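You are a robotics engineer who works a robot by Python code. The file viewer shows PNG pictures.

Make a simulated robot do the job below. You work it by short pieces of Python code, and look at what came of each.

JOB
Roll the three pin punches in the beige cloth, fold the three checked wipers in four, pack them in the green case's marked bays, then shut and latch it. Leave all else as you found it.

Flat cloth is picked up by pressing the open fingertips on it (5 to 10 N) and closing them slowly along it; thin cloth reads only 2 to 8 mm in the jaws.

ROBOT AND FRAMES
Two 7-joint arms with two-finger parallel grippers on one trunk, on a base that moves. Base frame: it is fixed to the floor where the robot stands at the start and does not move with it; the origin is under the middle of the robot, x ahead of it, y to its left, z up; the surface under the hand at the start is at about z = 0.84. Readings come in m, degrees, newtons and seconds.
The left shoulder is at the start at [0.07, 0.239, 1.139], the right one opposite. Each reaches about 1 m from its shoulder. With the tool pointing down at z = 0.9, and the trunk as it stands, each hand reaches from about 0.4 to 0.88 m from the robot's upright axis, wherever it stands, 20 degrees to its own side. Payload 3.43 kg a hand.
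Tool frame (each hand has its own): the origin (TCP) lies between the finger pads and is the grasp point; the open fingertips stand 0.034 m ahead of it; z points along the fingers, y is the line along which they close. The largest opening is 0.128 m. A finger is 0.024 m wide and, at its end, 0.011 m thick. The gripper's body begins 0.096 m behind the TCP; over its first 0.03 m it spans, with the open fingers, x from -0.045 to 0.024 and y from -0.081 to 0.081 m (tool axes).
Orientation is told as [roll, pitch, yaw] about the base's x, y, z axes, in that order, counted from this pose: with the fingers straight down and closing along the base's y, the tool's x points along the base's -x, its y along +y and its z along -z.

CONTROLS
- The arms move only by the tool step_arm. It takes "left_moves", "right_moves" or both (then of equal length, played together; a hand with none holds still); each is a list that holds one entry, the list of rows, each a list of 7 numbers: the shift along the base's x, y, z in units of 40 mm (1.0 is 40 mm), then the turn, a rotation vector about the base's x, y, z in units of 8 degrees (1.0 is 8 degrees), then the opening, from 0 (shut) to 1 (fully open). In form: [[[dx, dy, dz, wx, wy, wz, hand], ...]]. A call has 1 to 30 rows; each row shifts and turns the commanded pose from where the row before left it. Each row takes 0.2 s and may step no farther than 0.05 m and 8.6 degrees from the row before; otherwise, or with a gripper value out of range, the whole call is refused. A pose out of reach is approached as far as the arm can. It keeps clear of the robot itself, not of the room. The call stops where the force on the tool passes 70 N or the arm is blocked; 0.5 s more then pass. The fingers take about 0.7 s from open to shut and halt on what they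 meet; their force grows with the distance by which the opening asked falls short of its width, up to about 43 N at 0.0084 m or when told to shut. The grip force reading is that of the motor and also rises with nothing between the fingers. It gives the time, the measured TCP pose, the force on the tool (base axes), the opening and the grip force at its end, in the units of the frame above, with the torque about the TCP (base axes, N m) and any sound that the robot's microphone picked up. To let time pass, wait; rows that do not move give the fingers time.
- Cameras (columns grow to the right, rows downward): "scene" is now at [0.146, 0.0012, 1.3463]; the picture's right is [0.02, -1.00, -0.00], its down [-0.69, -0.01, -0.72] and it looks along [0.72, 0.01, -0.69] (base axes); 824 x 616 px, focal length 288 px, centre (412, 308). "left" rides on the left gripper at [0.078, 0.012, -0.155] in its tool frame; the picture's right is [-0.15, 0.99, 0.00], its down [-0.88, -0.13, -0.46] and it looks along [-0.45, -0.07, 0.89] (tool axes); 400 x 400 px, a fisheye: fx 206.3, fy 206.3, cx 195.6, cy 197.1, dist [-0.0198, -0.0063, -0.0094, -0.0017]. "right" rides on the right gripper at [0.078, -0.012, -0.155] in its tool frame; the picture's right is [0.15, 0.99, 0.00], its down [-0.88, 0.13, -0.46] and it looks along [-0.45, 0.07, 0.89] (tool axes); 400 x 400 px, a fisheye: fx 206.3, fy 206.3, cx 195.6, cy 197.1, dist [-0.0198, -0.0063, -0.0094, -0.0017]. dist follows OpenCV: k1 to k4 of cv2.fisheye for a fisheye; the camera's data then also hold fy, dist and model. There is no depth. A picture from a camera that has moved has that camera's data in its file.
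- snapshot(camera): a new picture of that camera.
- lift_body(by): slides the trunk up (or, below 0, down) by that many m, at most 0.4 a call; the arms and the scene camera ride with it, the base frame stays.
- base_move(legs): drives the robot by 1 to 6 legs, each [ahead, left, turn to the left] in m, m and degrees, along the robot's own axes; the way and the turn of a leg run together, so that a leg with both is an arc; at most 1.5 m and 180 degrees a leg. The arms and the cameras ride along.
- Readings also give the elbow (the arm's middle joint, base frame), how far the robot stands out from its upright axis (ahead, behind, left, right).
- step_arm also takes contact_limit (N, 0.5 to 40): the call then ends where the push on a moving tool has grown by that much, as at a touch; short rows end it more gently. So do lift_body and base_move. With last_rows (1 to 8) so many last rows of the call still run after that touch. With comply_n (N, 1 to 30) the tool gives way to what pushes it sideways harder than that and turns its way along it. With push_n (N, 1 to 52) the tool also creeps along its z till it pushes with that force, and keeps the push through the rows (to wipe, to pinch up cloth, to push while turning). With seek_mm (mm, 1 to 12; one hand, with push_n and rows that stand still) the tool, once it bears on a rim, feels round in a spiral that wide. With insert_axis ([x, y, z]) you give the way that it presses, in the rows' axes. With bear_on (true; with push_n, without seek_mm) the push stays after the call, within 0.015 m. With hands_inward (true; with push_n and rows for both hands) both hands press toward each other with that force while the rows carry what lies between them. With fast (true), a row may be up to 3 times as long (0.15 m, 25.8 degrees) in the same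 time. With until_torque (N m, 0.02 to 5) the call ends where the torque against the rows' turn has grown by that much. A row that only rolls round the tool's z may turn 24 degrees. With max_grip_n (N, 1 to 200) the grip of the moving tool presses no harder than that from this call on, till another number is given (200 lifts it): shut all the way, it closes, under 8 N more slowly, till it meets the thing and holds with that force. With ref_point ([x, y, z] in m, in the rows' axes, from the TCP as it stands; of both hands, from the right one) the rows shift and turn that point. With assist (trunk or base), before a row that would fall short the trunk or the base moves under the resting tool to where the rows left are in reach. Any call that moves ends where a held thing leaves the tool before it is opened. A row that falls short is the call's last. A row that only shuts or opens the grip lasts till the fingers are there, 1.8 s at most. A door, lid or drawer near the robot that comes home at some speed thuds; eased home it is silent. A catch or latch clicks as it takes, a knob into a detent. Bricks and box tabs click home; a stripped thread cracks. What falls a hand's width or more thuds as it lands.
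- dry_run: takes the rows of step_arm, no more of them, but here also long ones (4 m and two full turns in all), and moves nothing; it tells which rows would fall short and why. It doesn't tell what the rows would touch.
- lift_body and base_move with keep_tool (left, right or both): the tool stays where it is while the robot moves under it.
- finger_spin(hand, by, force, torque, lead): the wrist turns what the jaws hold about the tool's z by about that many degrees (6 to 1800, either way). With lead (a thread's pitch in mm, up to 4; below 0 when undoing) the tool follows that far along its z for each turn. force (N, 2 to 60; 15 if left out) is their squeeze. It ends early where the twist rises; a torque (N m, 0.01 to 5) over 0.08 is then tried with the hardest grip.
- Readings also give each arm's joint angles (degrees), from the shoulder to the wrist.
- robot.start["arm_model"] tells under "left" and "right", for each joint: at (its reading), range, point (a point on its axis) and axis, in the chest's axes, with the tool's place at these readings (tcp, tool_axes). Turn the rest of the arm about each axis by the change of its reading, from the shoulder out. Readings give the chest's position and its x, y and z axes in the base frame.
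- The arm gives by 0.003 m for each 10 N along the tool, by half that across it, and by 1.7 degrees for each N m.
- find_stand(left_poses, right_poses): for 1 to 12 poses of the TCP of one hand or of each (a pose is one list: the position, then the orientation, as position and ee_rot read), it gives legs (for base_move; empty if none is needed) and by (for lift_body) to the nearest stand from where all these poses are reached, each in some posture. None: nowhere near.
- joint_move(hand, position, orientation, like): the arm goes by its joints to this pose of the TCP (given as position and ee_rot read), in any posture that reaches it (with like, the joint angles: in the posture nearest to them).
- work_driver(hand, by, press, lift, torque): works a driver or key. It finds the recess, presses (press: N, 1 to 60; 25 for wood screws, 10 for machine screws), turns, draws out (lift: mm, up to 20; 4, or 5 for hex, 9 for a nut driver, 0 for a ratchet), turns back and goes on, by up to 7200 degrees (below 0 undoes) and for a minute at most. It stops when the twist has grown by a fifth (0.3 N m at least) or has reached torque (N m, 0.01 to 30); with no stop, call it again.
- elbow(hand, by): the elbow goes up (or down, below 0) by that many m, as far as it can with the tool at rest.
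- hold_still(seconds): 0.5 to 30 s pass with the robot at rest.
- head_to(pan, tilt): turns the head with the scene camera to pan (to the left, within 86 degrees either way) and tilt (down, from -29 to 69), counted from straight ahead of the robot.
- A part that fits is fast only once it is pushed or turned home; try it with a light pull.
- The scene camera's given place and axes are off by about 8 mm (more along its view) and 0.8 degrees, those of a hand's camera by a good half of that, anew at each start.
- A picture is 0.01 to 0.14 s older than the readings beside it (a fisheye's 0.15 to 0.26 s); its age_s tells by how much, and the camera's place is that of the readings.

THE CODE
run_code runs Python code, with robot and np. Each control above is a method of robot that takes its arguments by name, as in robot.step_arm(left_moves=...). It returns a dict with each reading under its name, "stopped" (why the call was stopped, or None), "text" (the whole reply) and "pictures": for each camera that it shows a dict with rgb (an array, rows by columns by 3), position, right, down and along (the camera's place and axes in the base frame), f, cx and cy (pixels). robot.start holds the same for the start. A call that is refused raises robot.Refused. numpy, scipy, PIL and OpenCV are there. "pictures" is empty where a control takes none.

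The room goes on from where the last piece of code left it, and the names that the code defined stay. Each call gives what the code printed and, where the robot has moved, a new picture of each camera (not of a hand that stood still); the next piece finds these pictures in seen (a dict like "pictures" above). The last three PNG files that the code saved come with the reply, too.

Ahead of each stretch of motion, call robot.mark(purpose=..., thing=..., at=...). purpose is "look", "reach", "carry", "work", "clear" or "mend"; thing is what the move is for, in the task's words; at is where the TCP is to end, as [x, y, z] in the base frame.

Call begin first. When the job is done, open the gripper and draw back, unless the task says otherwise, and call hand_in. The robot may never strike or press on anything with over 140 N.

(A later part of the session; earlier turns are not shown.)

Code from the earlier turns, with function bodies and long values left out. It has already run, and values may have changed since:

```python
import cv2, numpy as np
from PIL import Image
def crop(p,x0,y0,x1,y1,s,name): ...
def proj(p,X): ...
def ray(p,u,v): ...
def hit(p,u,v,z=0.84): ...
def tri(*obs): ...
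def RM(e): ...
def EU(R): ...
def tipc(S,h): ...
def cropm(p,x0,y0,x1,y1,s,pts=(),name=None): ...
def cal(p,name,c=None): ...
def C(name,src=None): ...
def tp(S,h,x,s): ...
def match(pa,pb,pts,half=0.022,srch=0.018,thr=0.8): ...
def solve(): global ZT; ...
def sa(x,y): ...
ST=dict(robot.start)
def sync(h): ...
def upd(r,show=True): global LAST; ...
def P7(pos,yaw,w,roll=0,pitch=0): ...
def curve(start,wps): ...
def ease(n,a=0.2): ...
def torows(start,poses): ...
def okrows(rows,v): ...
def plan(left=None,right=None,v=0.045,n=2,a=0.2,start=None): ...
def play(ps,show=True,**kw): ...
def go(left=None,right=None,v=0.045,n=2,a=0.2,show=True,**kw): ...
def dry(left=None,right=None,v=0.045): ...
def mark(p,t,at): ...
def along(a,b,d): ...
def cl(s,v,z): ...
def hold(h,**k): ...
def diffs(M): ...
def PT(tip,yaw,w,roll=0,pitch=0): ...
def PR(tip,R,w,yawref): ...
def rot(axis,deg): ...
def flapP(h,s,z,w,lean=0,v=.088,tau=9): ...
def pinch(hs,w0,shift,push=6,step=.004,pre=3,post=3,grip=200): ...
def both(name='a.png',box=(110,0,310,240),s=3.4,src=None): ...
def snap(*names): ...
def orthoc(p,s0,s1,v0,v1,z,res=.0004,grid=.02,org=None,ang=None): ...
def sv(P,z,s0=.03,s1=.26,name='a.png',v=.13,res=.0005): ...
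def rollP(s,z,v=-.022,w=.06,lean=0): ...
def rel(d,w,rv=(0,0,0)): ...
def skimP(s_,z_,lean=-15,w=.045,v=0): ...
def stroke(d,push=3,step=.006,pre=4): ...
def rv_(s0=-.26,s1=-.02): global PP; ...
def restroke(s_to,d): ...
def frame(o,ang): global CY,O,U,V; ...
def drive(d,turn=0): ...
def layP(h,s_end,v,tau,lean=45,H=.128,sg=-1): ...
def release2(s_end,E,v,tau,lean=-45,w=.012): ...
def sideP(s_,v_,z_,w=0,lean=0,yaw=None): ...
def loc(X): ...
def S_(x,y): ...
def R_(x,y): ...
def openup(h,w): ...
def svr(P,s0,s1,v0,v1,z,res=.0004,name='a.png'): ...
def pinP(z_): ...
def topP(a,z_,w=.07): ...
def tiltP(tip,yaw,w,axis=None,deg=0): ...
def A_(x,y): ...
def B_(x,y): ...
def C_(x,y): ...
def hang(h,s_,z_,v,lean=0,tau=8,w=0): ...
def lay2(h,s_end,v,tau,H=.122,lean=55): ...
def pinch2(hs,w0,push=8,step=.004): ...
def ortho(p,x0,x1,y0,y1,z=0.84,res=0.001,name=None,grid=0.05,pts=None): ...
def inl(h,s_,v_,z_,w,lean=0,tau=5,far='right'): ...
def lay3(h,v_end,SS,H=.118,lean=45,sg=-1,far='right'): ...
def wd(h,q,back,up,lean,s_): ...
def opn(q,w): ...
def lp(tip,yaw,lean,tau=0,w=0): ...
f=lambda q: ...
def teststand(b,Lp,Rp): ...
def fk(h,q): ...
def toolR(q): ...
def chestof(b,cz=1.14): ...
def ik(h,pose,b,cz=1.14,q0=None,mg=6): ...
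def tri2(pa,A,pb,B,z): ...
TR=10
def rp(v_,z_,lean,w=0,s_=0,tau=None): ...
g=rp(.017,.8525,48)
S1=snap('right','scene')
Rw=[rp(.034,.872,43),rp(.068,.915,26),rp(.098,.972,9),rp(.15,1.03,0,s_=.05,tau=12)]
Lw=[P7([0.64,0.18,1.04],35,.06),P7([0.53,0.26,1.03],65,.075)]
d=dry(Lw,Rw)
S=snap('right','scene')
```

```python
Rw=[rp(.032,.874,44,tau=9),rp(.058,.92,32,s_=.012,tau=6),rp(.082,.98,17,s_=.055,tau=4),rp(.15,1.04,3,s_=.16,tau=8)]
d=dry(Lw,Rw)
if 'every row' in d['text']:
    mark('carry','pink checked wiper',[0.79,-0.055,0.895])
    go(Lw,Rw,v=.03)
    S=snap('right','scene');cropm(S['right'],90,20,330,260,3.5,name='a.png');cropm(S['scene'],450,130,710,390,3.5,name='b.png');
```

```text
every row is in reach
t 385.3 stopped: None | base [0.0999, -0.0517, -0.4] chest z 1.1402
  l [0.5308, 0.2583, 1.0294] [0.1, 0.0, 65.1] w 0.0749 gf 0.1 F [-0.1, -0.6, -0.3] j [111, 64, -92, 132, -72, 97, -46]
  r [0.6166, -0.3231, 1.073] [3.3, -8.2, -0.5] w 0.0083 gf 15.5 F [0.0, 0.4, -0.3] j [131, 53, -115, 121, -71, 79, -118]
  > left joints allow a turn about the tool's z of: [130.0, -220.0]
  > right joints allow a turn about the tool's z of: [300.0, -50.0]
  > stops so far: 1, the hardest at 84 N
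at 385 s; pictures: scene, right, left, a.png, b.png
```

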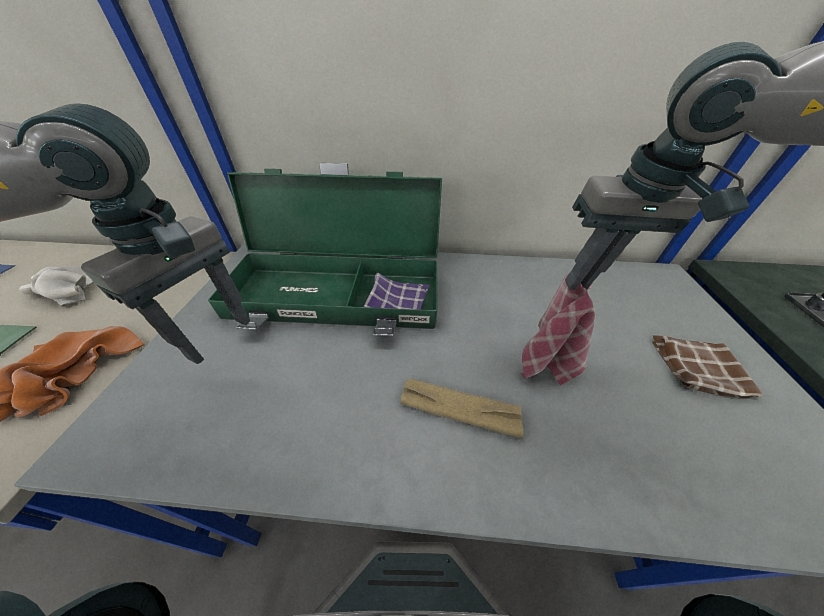

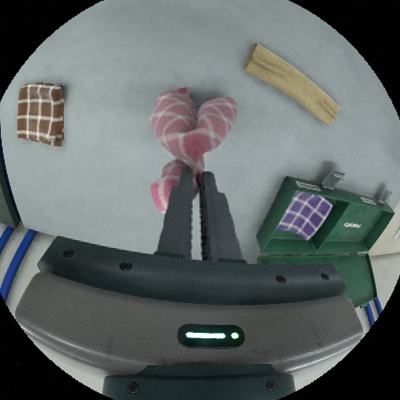

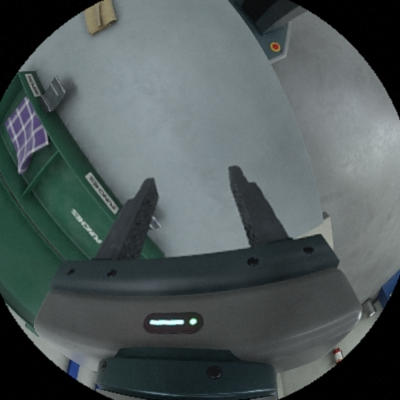

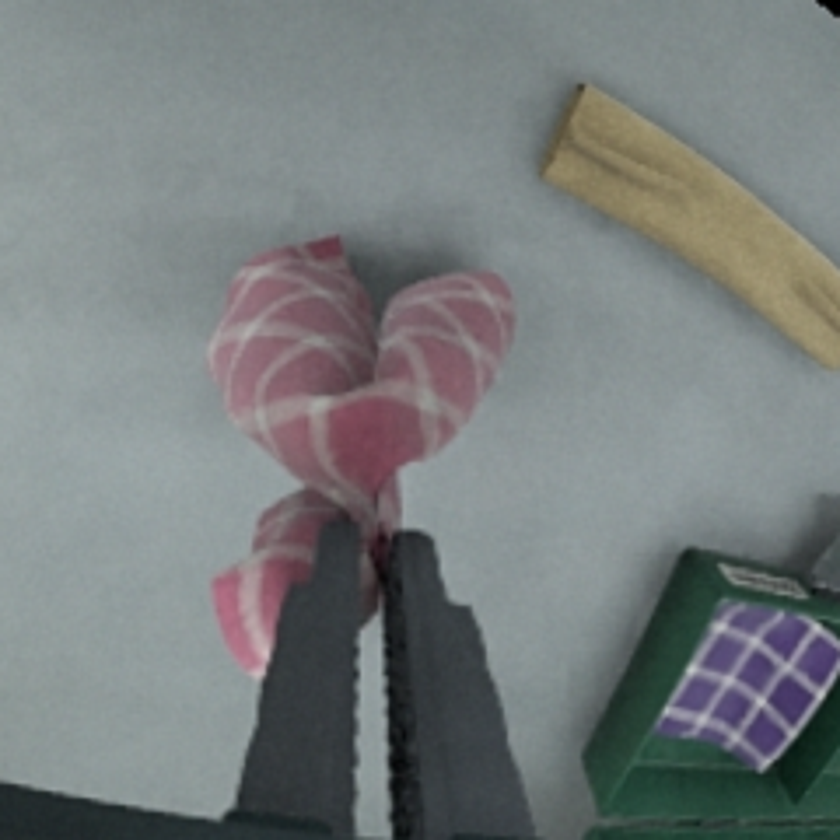

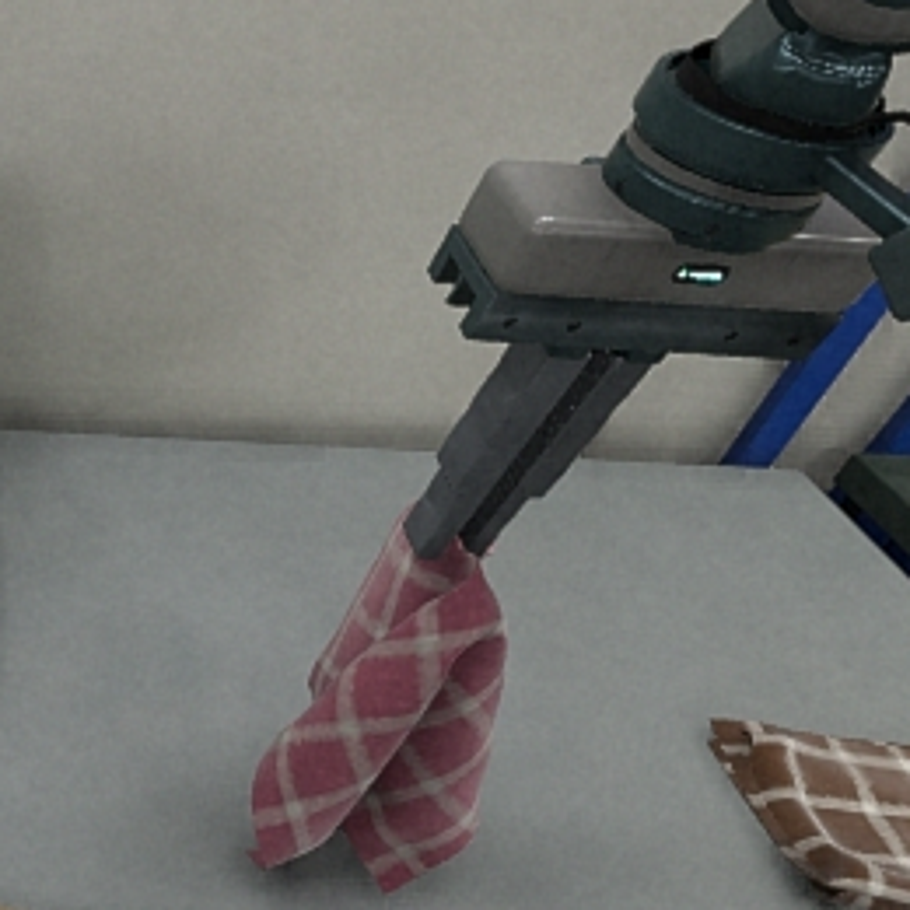

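```python
cs,cr=C('scene',S),C('right',S)
def us(x,y): return (450+x/3.5-.5,130+y/3.5-.5)
def ur(x,y): return (90+x/3.5-.5,20+y/3.5-.5)
for nm,a,b in(('spine near',(505,628),(375,392)),('R flap corner',(388,890),(338,238)),('L corner',(268,866),(400,285)),('L corner2',(268,866),(500,275)),('L3',(255,790),(510,285)),('R2',(472,843),(240,270))):
    print(nm,tri((cs,*us(*a)),(cr,*ur(*b))))
cropm(S['scene'],505,265,615,395,8,name='b.png');cropm(S['right'],140,75,250,225,7,name='a.png');
print(ST['right_position'],robot.hold_still if 0 else '')
```

```text
spine near (array([ 0.56906322, -0.32927646,  1.03602456]), [0.0035434261246835774, 0.003543426124683539])
R flap corner (array([ 0.55107851, -0.34118872,  0.84377774]), [0.0010742003940652537, 0.001074200394065219])
L corner (array([ 0.58273947, -0.29820384,  0.80775667]), [0.006768611802870127, 0.006768611802870003])
L corner2 (array([ 0.55239497, -0.26500391,  0.8683517 ]), [0.003551226311872482, 0.0035512263118724573])
L3 (array([ 0.56177541, -0.25986733,  0.90811185]), [0.009870914182248334, 0.009870914182248397])
R2 (array([ 0.56859012, -0.38573809,  0.86639011]), [0.001971017434980623, 0.0019710174349807977])
[0.6166, -0.3231, 1.073]
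at 385 s; pictures: b.png, a.png
```

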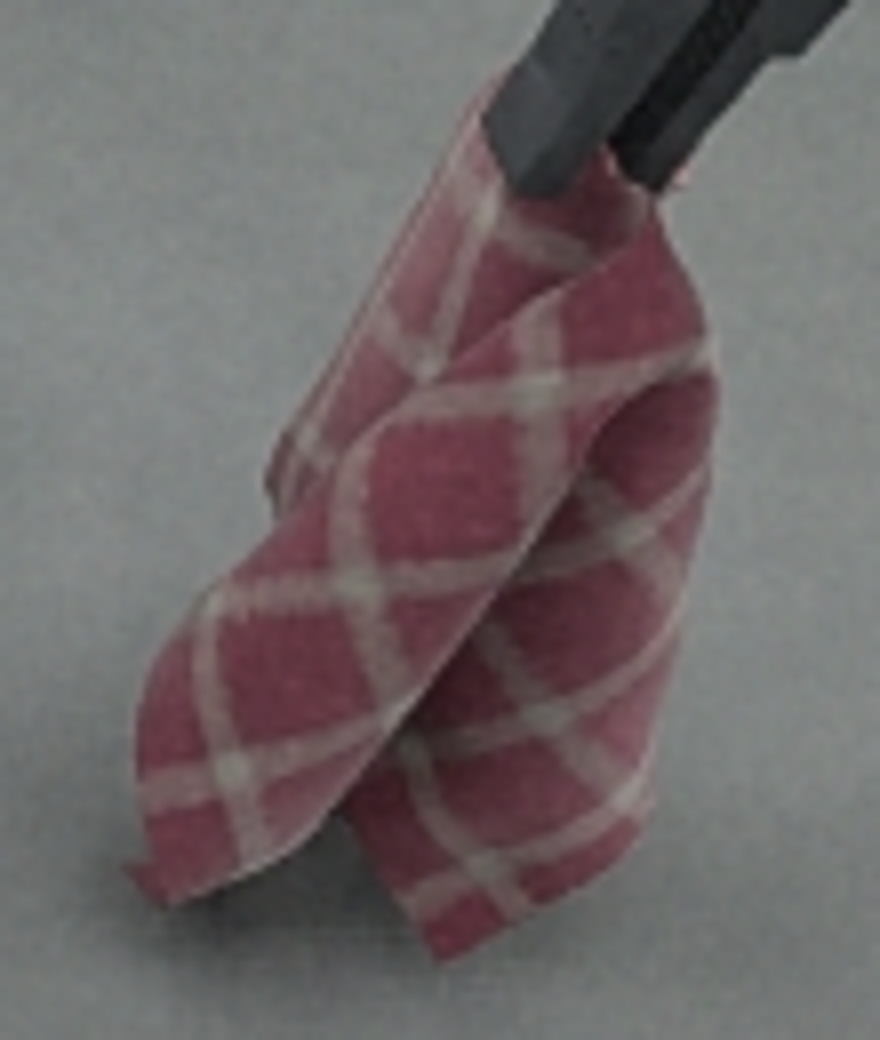

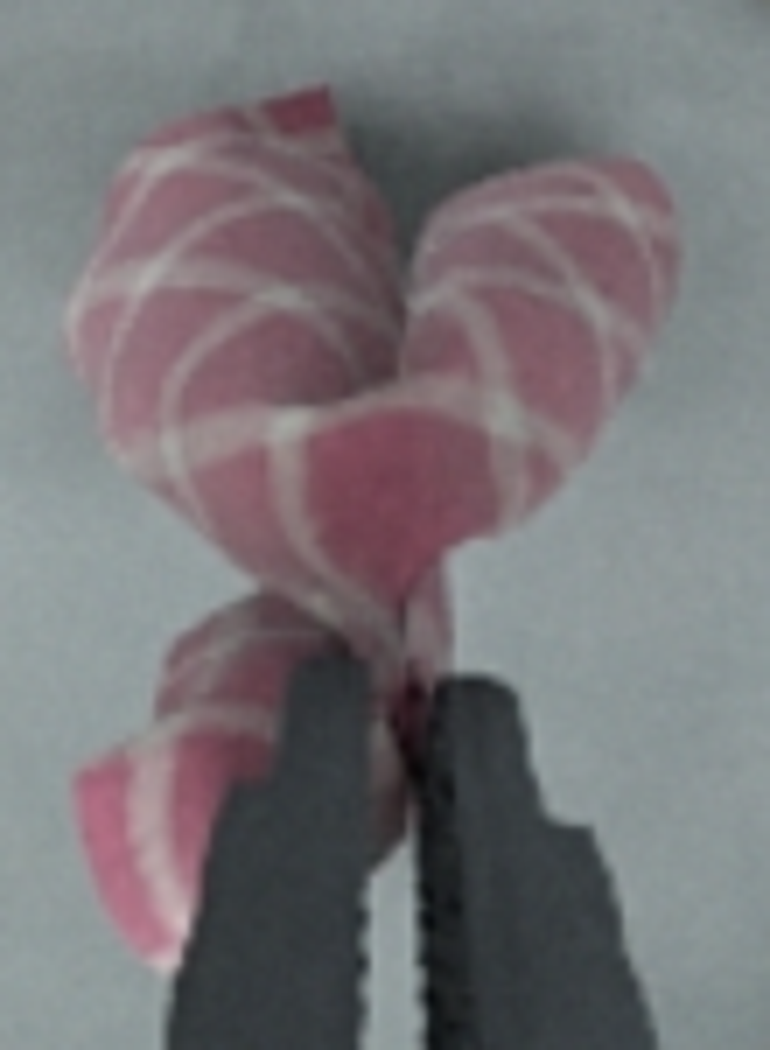

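```python
Rw=[lp([.66,-.332,.995],0,3,8),lp([.72,-.345,.93],0,2,8),lp([.775,-.352,.878],0,0,8),lp([.805,-.355,.858],0,0,8)]
d=dry(right=Rw)
if 'every row' in d['text']:
    mark('mend','pink checked wiper',Rw[-1])
    go(right=Rw,v=.025)
    S=snap('right','scene');cropm(S['right'],90,20,330,260,3.5,name='a.png');cropm(S['scene'],490,250,660,400,5,name='b.png');
```

```text
every row is in reach
t 390.0 stopped: None | base [0.0999, -0.0517, -0.4] chest z 1.1407
  l [0.5311, 0.2585, 1.0294] [0.2, 0.1, 65.0] w 0.0749 gf 0.1 F [0.1, -0.7, -0.2] j [111, 64, -92, 132, -72, 97, -46]
  r [0.8015, -0.3572, 0.8904] [0.1, -8.0, 0.1] w 0.0083 gf 15.6 F [-0.4, 0.3, -0.3] j [107, 40, -120, 88, -82, 66, -136]
  > right joints allow a turn about the tool's z of: [310.0, -30.0]
  > stops so far: 1, the hardest at 84 N
at 390 s; pictures: scene, right, a.png, b.png
```

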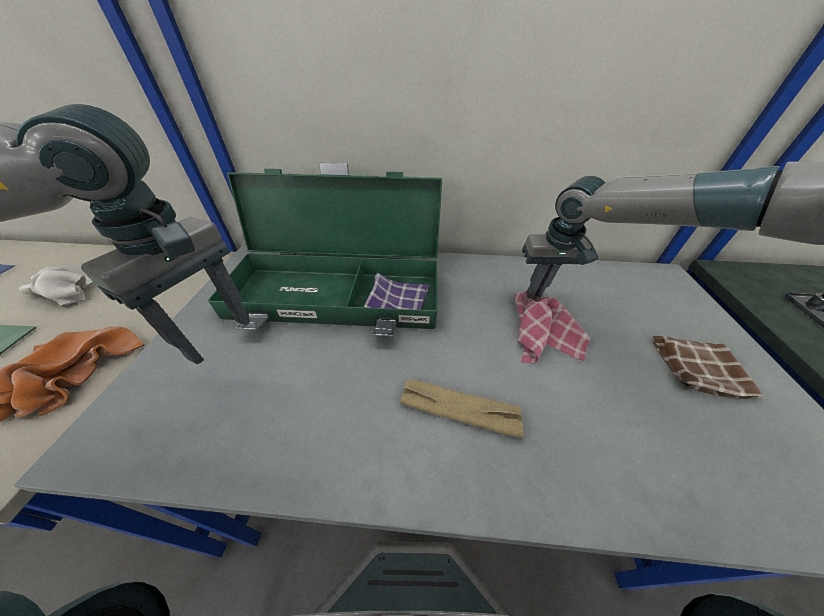

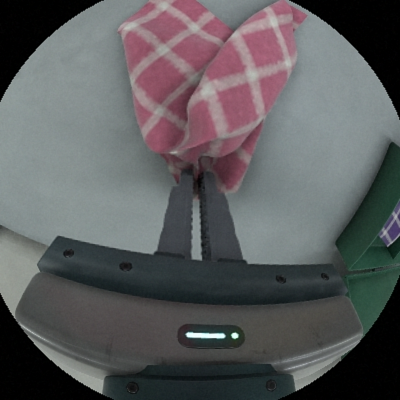

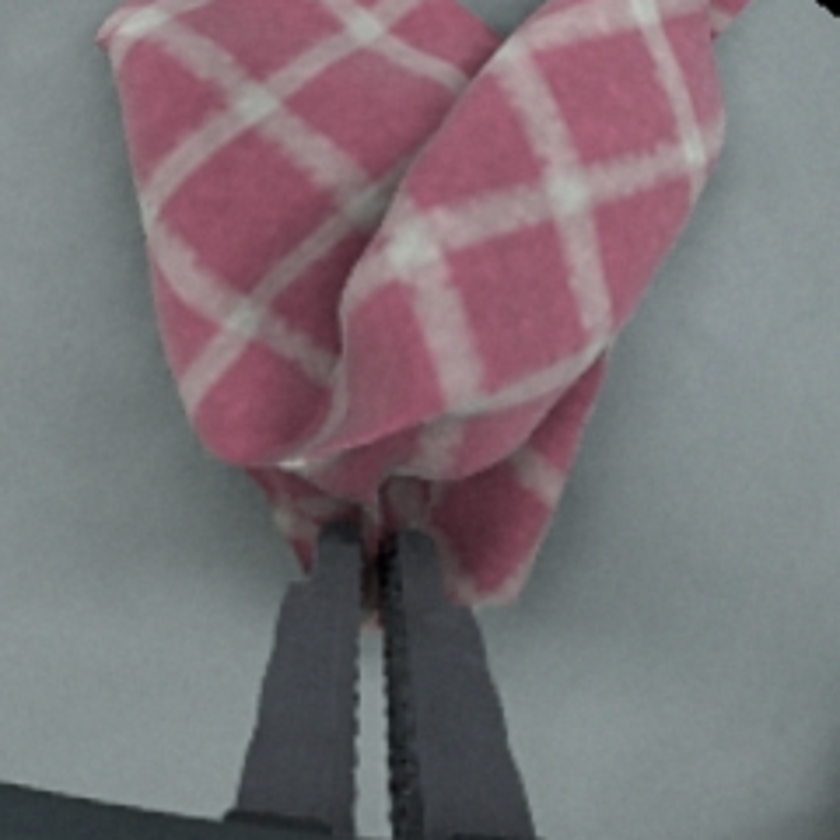

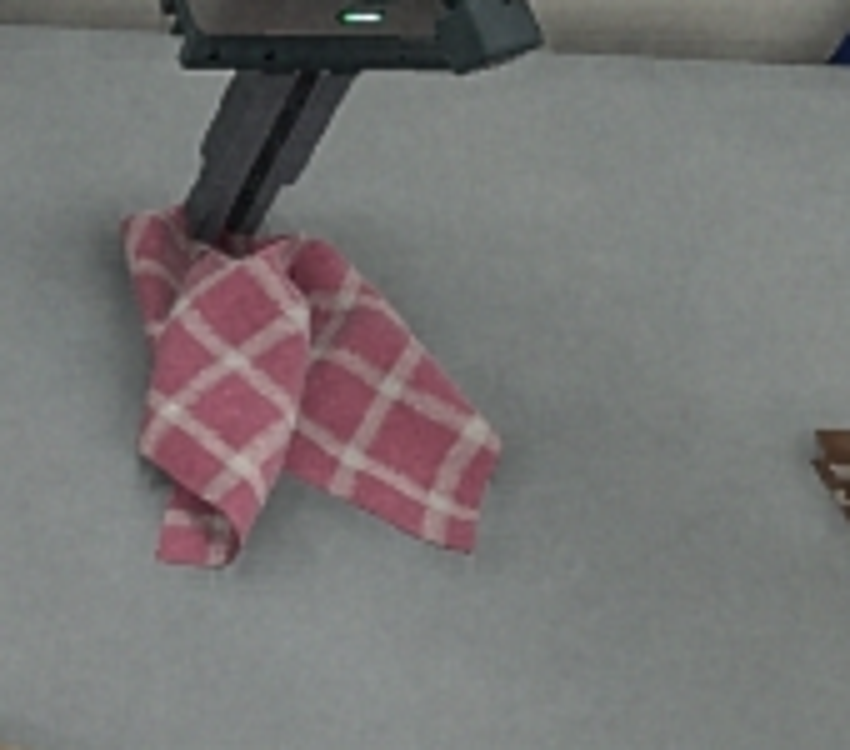

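```python
mark('mend','pink checked wiper',[0.66,-0.56,1.01])
go(right=[hold('right',w=.028)],n=3,a=0,show=False)
go(right=[lp([.802,-.355,.90],0,0,8,.03),lp([.75,-.31,.975],-20,0,4,.04),lp([.71,-.25,.985],-50,0,0,.04)],show=False)
drive([-0.05,-0.31,0],0)
S=snap('scene','left','right')
Image.fromarray(np.hstack([ortho(C(n,S),0.54,0.88,-0.52,-0.18,z=.845,res=0.0007) for n in('scene','right','left')])).save('a.png')
cropm(S['scene'],350,255,490,375,6,name='b.png');
```

```text
t 396.5 stopped: None | base [0.0564, -0.3599, -0.3] chest z 1.1399
  l [0.4822, -0.0502, 1.0295] [0.2, 0.0, 64.8] w 0.0749 gf 0.0 F [0.5, -0.6, 0.2] j [111, 64, -92, 132, -72, 97, -46]
  r [0.6604, -0.5615, 1.0183] [0.0, -0.1, -50.1] w 0.0392 gf 0.1 F [-0.1, -0.1, -0.1] j [122, 34, -120, 99, -65, 76, -75]
  > stops so far: 1, the hardest at 84 N
at 396 s; pictures: scene, right, left, a.png, b.png
```

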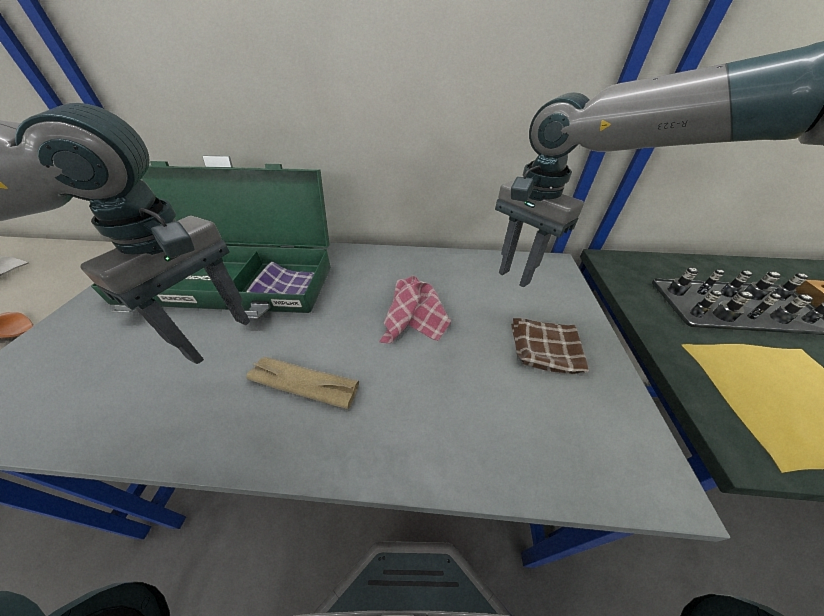

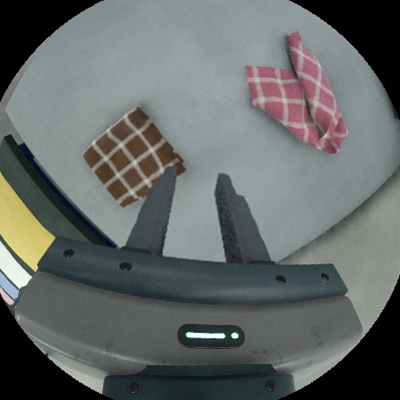

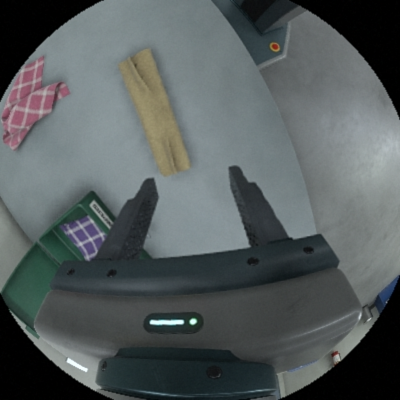

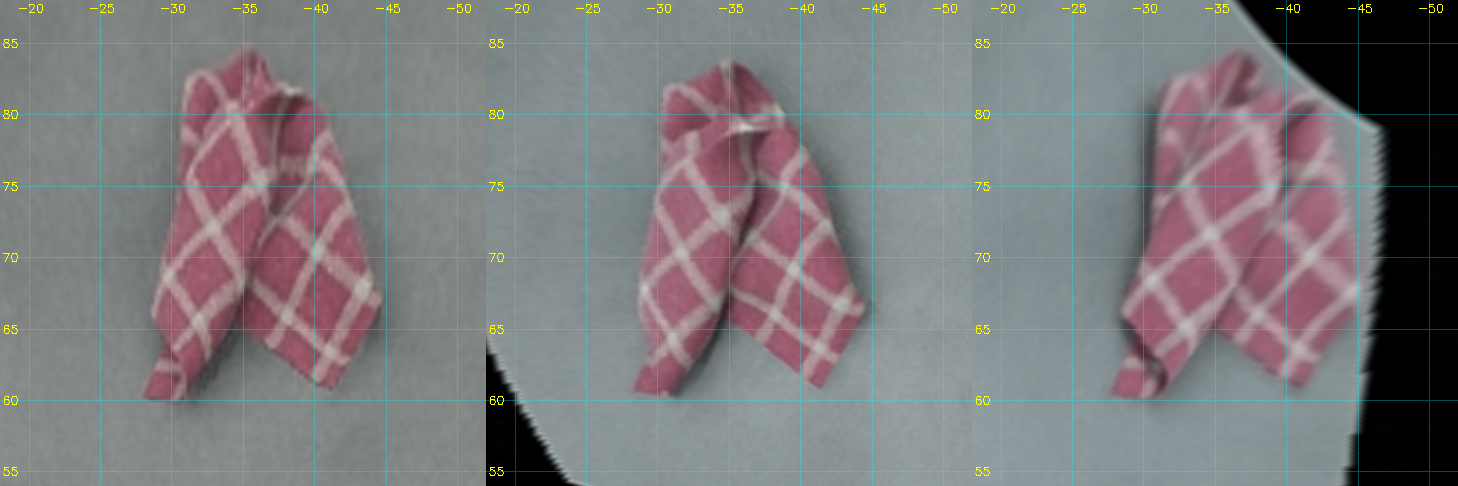

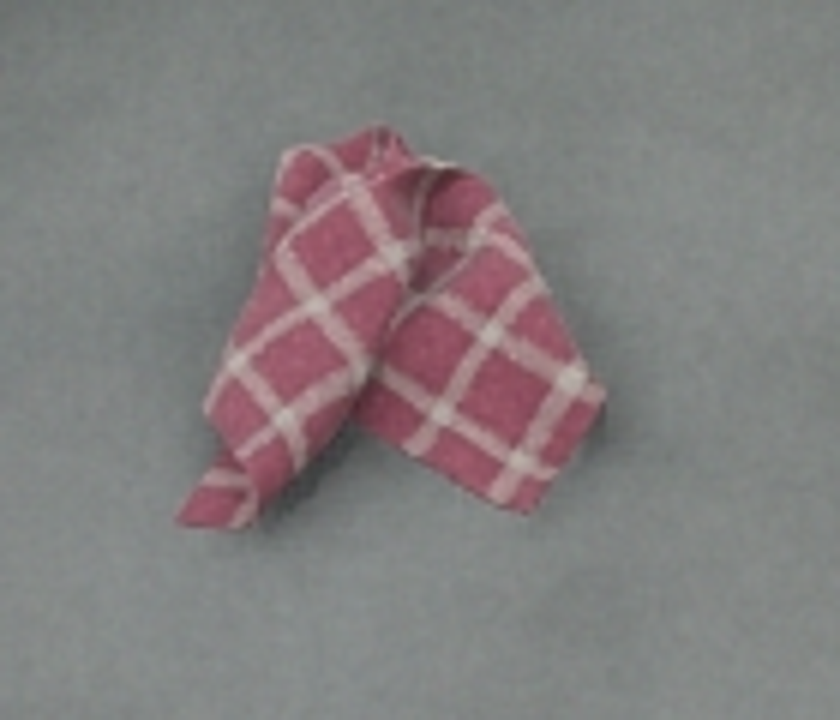

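```python
Lw=[P7([0.55,-0.20,0.995],25,.045),P7([0.602,-0.303,0.93],-8,.036),P7([0.607,-0.311,0.897],-10,.036)]
d=dry(Lw+[P7([0.607,-0.311,0.877],-10,.036)])
if 'every row' in d['text']:
    mark('mend','pink checked wiper',[0.607,-0.311,0.877])
    go(Lw,a=.3)
    S=snap('scene','left','right')
    Image.fromarray(np.hstack([cropm(S['left'],130,90,270,230,4.5),cropm(S['scene'],360,300,430,370,9)])).save('a.png')
    Image.fromarray(np.hstack([ortho(C(n,S),0.57,0.69,-0.37,-0.25,z=.843,res=0.0003,grid=.02) for n in('scene','right','left')])).save('b.png')
```

```text
every row is in reach
t 399.9 stopped: None | base [0.0564, -0.3598, -0.3] chest z 1.1403
  l [0.6076, -0.3118, 0.8968] [0.2, 0.3, -10.0] w 0.0367 gf 0.0 F [-0.2, -0.8, 0.0] j [93, 24, -94, 106, -89, 86, -107]
  r [0.6609, -0.5619, 1.0179] [0.0, 0.0, -50.1] w 0.0392 gf 0.0 F [0.0, 0.1, -0.2] j [122, 34, -120, 100, -65, 76, -74]
  > left joints allow a turn about the tool's z of: [60.0, -280.0]
  > stops so far: 1, the hardest at 84 N
at 400 s; pictures: scene, left, a.png, b.png
```

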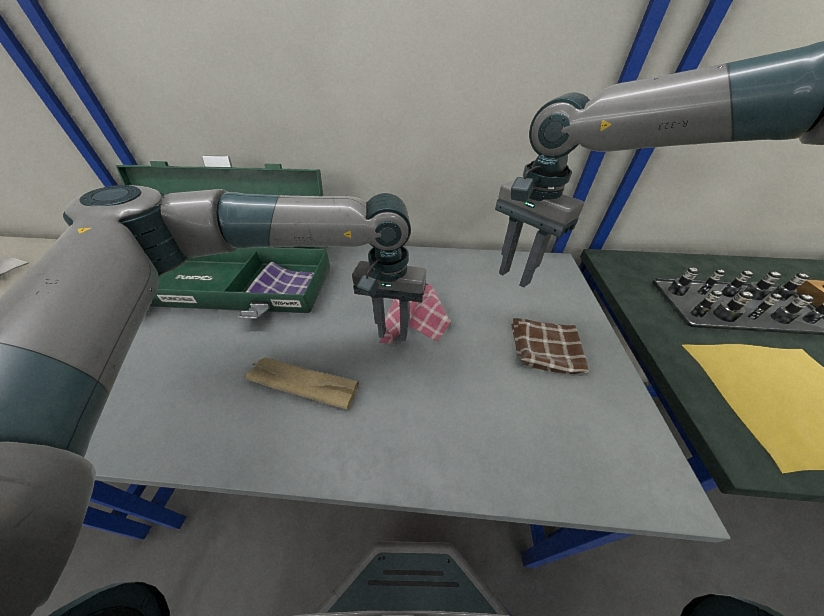

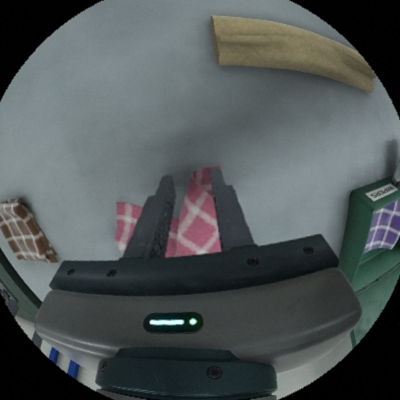

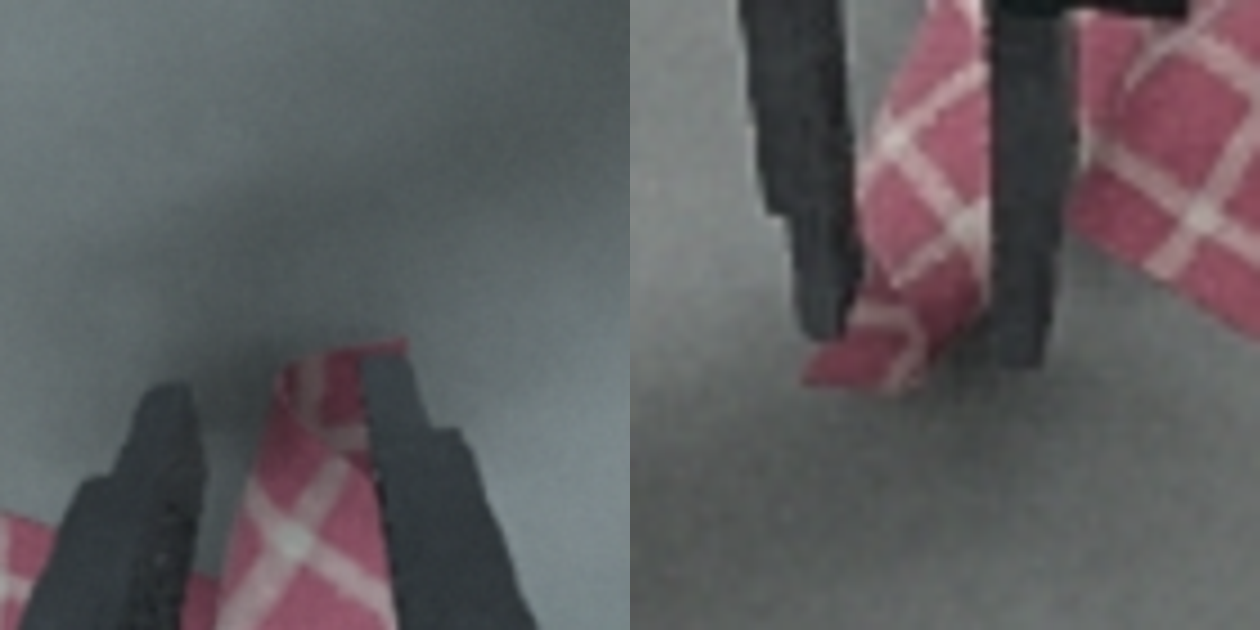

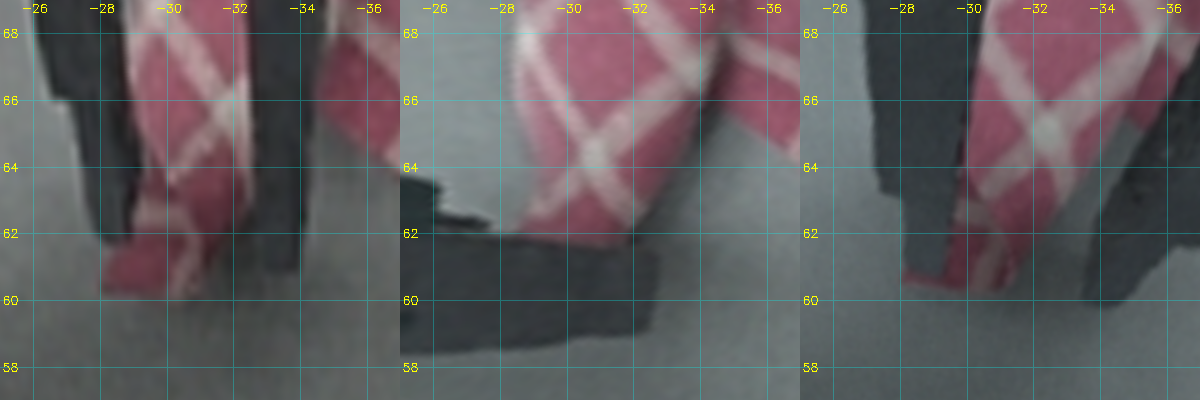

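```python
go(left=[P7([0.610,-0.311,0.8765],-10,.036)],n=3,show=False)
go(left=[hold('left',w=0)],n=6,a=0,show=False);go(left=[hold('left')],n=1,a=0)
S=snap('scene','left')
Image.fromarray(np.hstack([cropm(S['left'],130,90,270,230,4.5),cropm(S['scene'],360,300,430,370,9)])).save('a.png')
```

```text
t 403.3 stopped: None | base [0.0564, -0.3599, -0.3] chest z 1.1403
  l [0.6096, -0.3107, 0.8766] [-0.2, 0.0, -9.9] w 0.0022 gf 43.3 F [-0.6, -0.3, -0.2] j [91, 24, -95, 106, -91, 85, -107]
  r [0.6607, -0.5617, 1.018] [0.0, 0.0, -50.1] w 0.0392 gf 0.1 F [-0.4, -0.1, -0.4] j [122, 34, -120, 100, -65, 76, -75]
  > left joints allow a turn about the tool's z of: [60.0, -280.0]
  > stops so far: 1, the hardest at 84 N
at 403 s; pictures: scene, left, a.png
```

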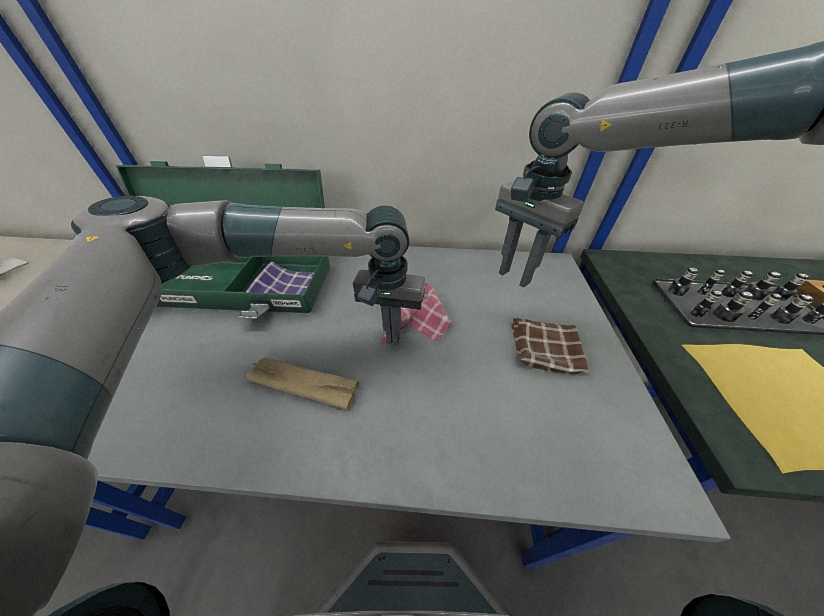

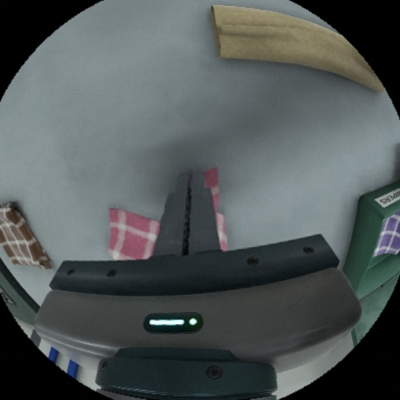

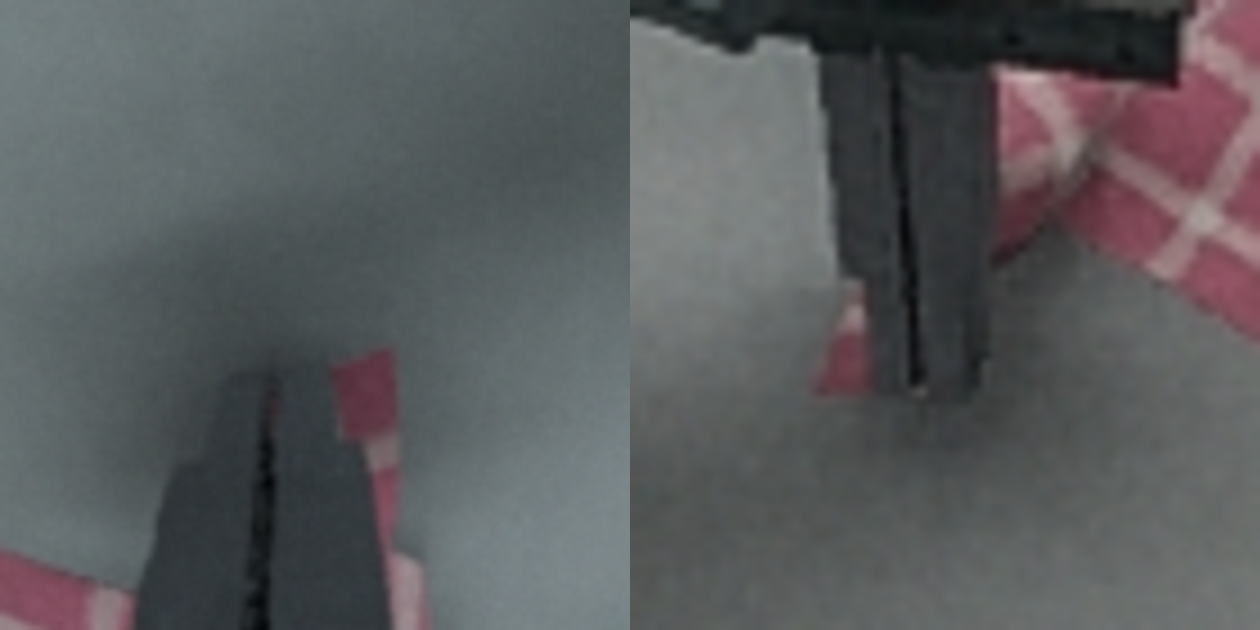

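```python
Lw=[P7([0.614,-0.29,0.905],0,0),tiltP([0.635,-0.225,0.89],45,0,[1,0,0],-6),tiltP([0.655,-0.205,0.895],65,0,[1,0,0],-9)]
Rw=[P7([0.65,-0.52,0.99],-62,.046),P7([0.632,-0.44,0.94],-76,.046),tiltP([0.627,-0.412,0.875],-78,.046,[.98,.2,0],4)]
d=dry(Lw,Rw)
if 'every row' in d['text']:
    mark('mend','pink checked wiper',[0.627,-0.41,0.877])
    go(Lw,Rw,v=.025,a=.3)
    S=snap('scene','left','right')
    Image.fromarray(np.hstack([cropm(S['right'],100,40,320,260,3),cropm(S['scene'],330,255,480,375,5.5)])).save('a.png')
    Image.fromarray(np.hstack([ortho(C(n,S),0.56,0.72,-0.48,-0.32,z=.842,res=0.0004,grid=.02) for n in('scene','right','left')])).save('b.png')
```

```text
every row is in reach
t 407.1 stopped: None | base [0.0564, -0.3599, -0.3] chest z 1.1402
  l [0.6554, -0.1996, 0.9291] [-3.9, 8.2, 64.8] w 0.0022 gf 43.0 F [-0.2, -0.6, 0.1] j [93, 40, -91, 104, -84, 82, -51]
  r [0.6281, -0.4135, 0.9093] [-0.1, 3.9, -77.9] w 0.045 gf 0.1 F [-0.5, -0.6, -0.1] j [114, 18, -123, 103, -68, 59, -31]
  > left joints allow a turn about the tool's z of: [120.0, -220.0]
  > right joints allow a turn about the tool's z of: [220.0, -140.0]
  > stops so far: 1, the hardest at 84 N
at 407 s; pictures: scene, right, left, a.png, b.png
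```

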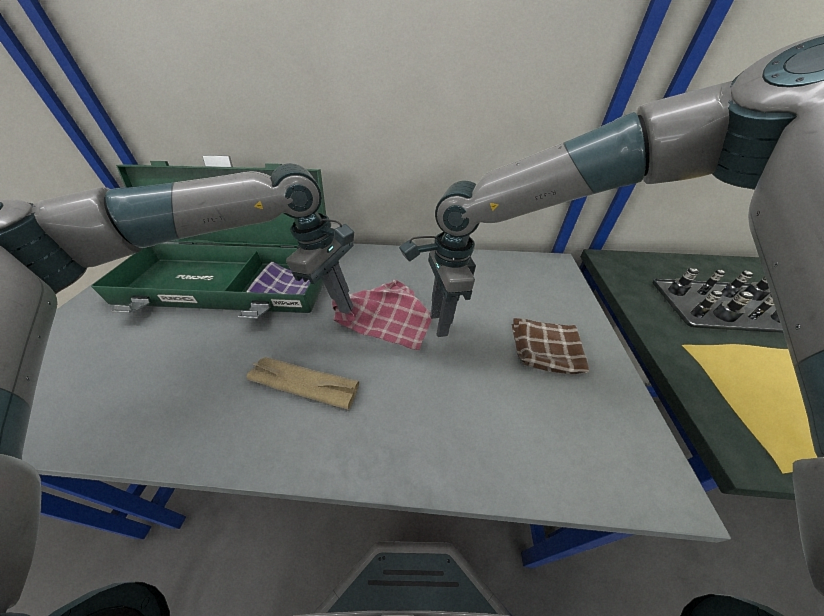

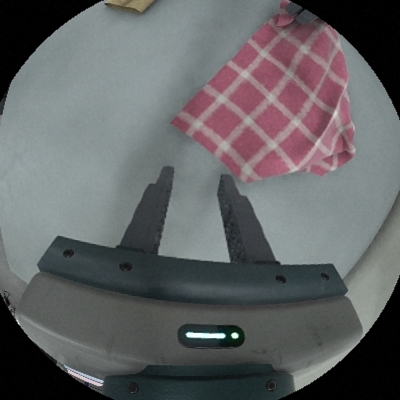

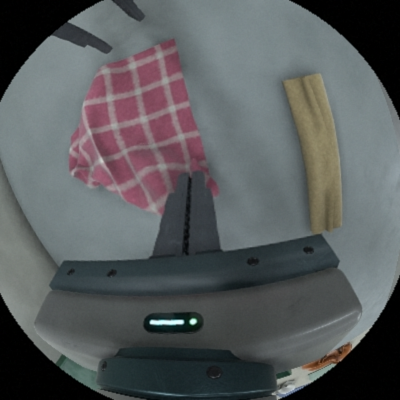

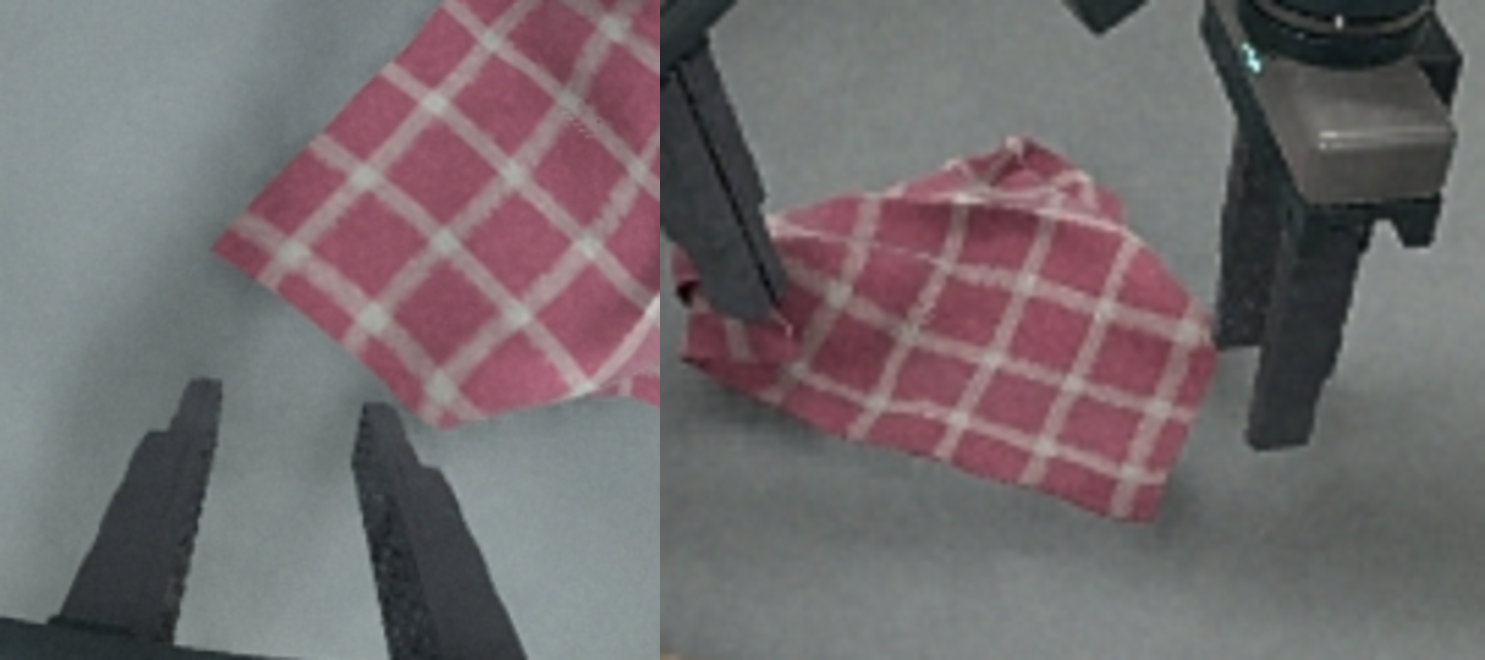

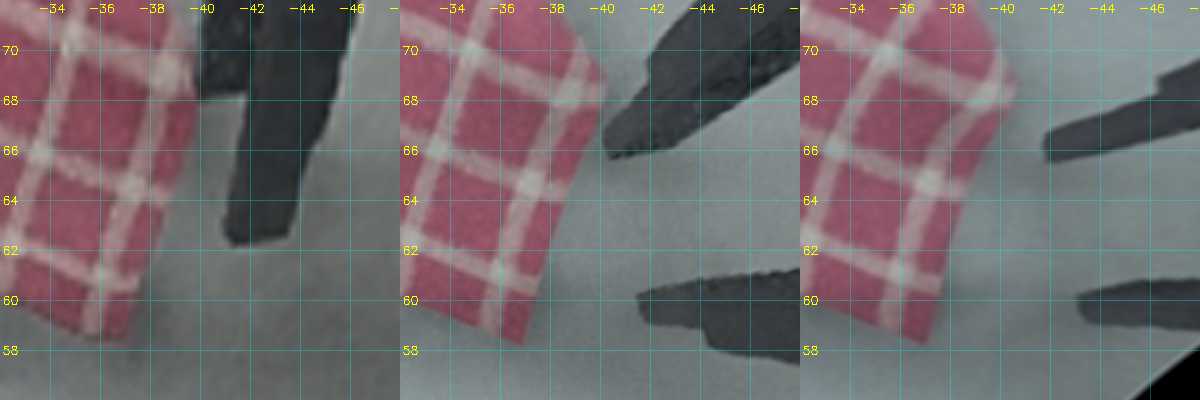

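```python
Image.fromarray(np.hstack([cropm(S['left'],130,120,250,240,5),cropm(S['right'],255,0,345,90,600/90),cropm(S['scene'],320,285,380,345,10)])).save('a.png')
```

```text
at 407 s; pictures: a.png
```

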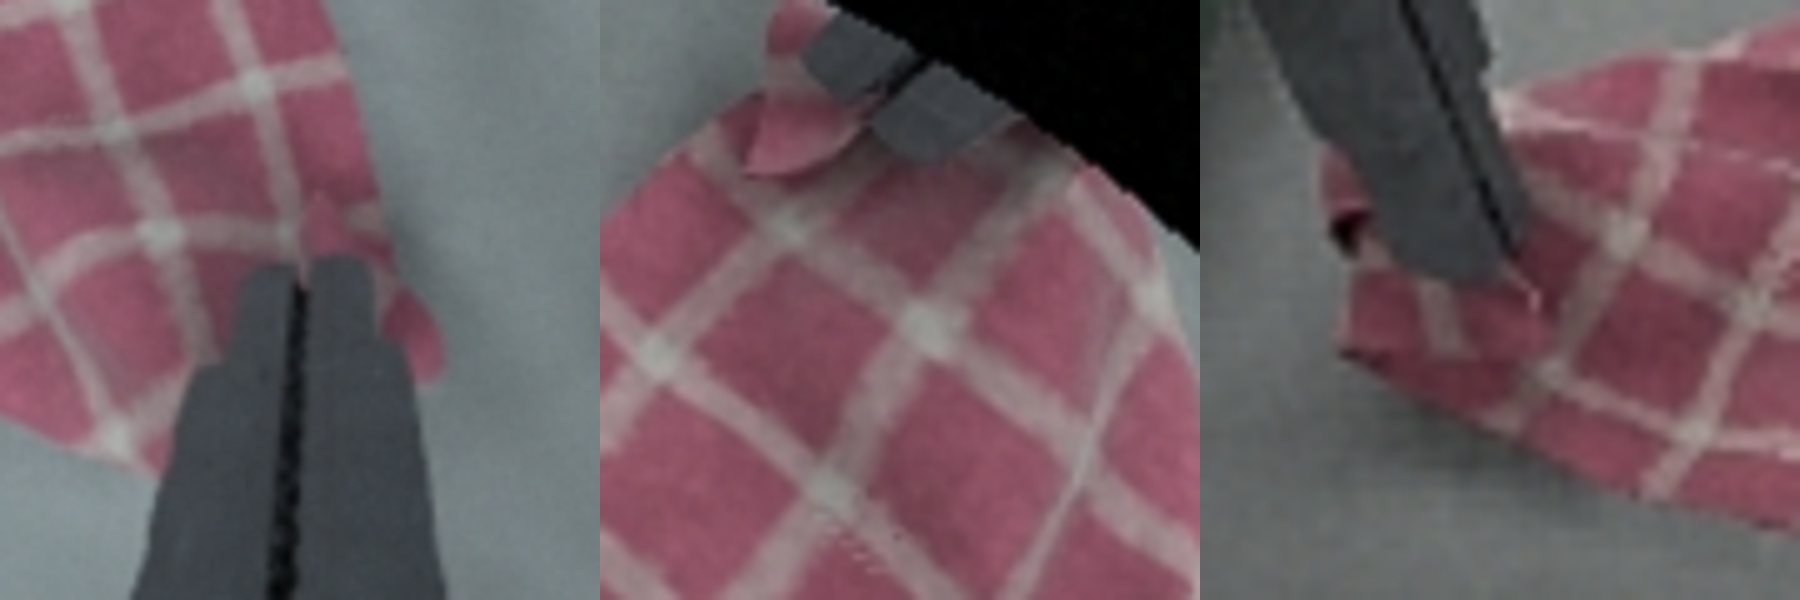

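```python
Lw=[lp([0.655,-0.205,0.895],10,-14,8)]
dg=np.array([np.cos(np.radians(27)),np.sin(np.radians(27)),0])
c2=np.array([0.583,-0.370,0])+dg*.0195
Rw=[tiltP(c2+[.006,-.012,.868],-66,.046,dg,4),tiltP(c2+[0,0,.853],-63,.046,dg,4),tiltP(c2+[0,0,.8435],-63,.046,dg,4)]
d=dry(Lw,Rw)
if 'every row' in d['text']:
    mark('mend','pink checked wiper',Rw[-1])
    go(Lw,Rw,v=.02,a=.3)
    S=snap('scene','left','right')
    Image.fromarray(np.hstack([cropm(S['right'],120,80,280,240,4),cropm(S['scene'],320,255,470,375,640/120)])).save('a.png')
```

```text
every row is in reach
t 410.1 stopped: None | base [0.0564, -0.3599, -0.3] chest z 1.1397
  l [0.6494, -0.1978, 0.9281] [-14.1, -7.7, 12.2] w 0.0022 gf 42.7 F [0.6, -0.8, -0.3] j [93, 45, -91, 114, -94, 75, -99]
  r [0.6021, -0.3636, 0.8774] [0.1, 3.8, -63.1] w 0.045 gf 0.0 F [-0.2, -0.3, -0.4] j [111, 12, -122, 103, -72, 57, -38]
  > left joints allow a turn about the tool's z of: [70.0, -270.0]
  > right joints allow a turn about the tool's z of: [230.0, -130.0]
  > stops so far: 1, the hardest at 84 N
at 410 s; pictures: scene, right, left, a.png
```

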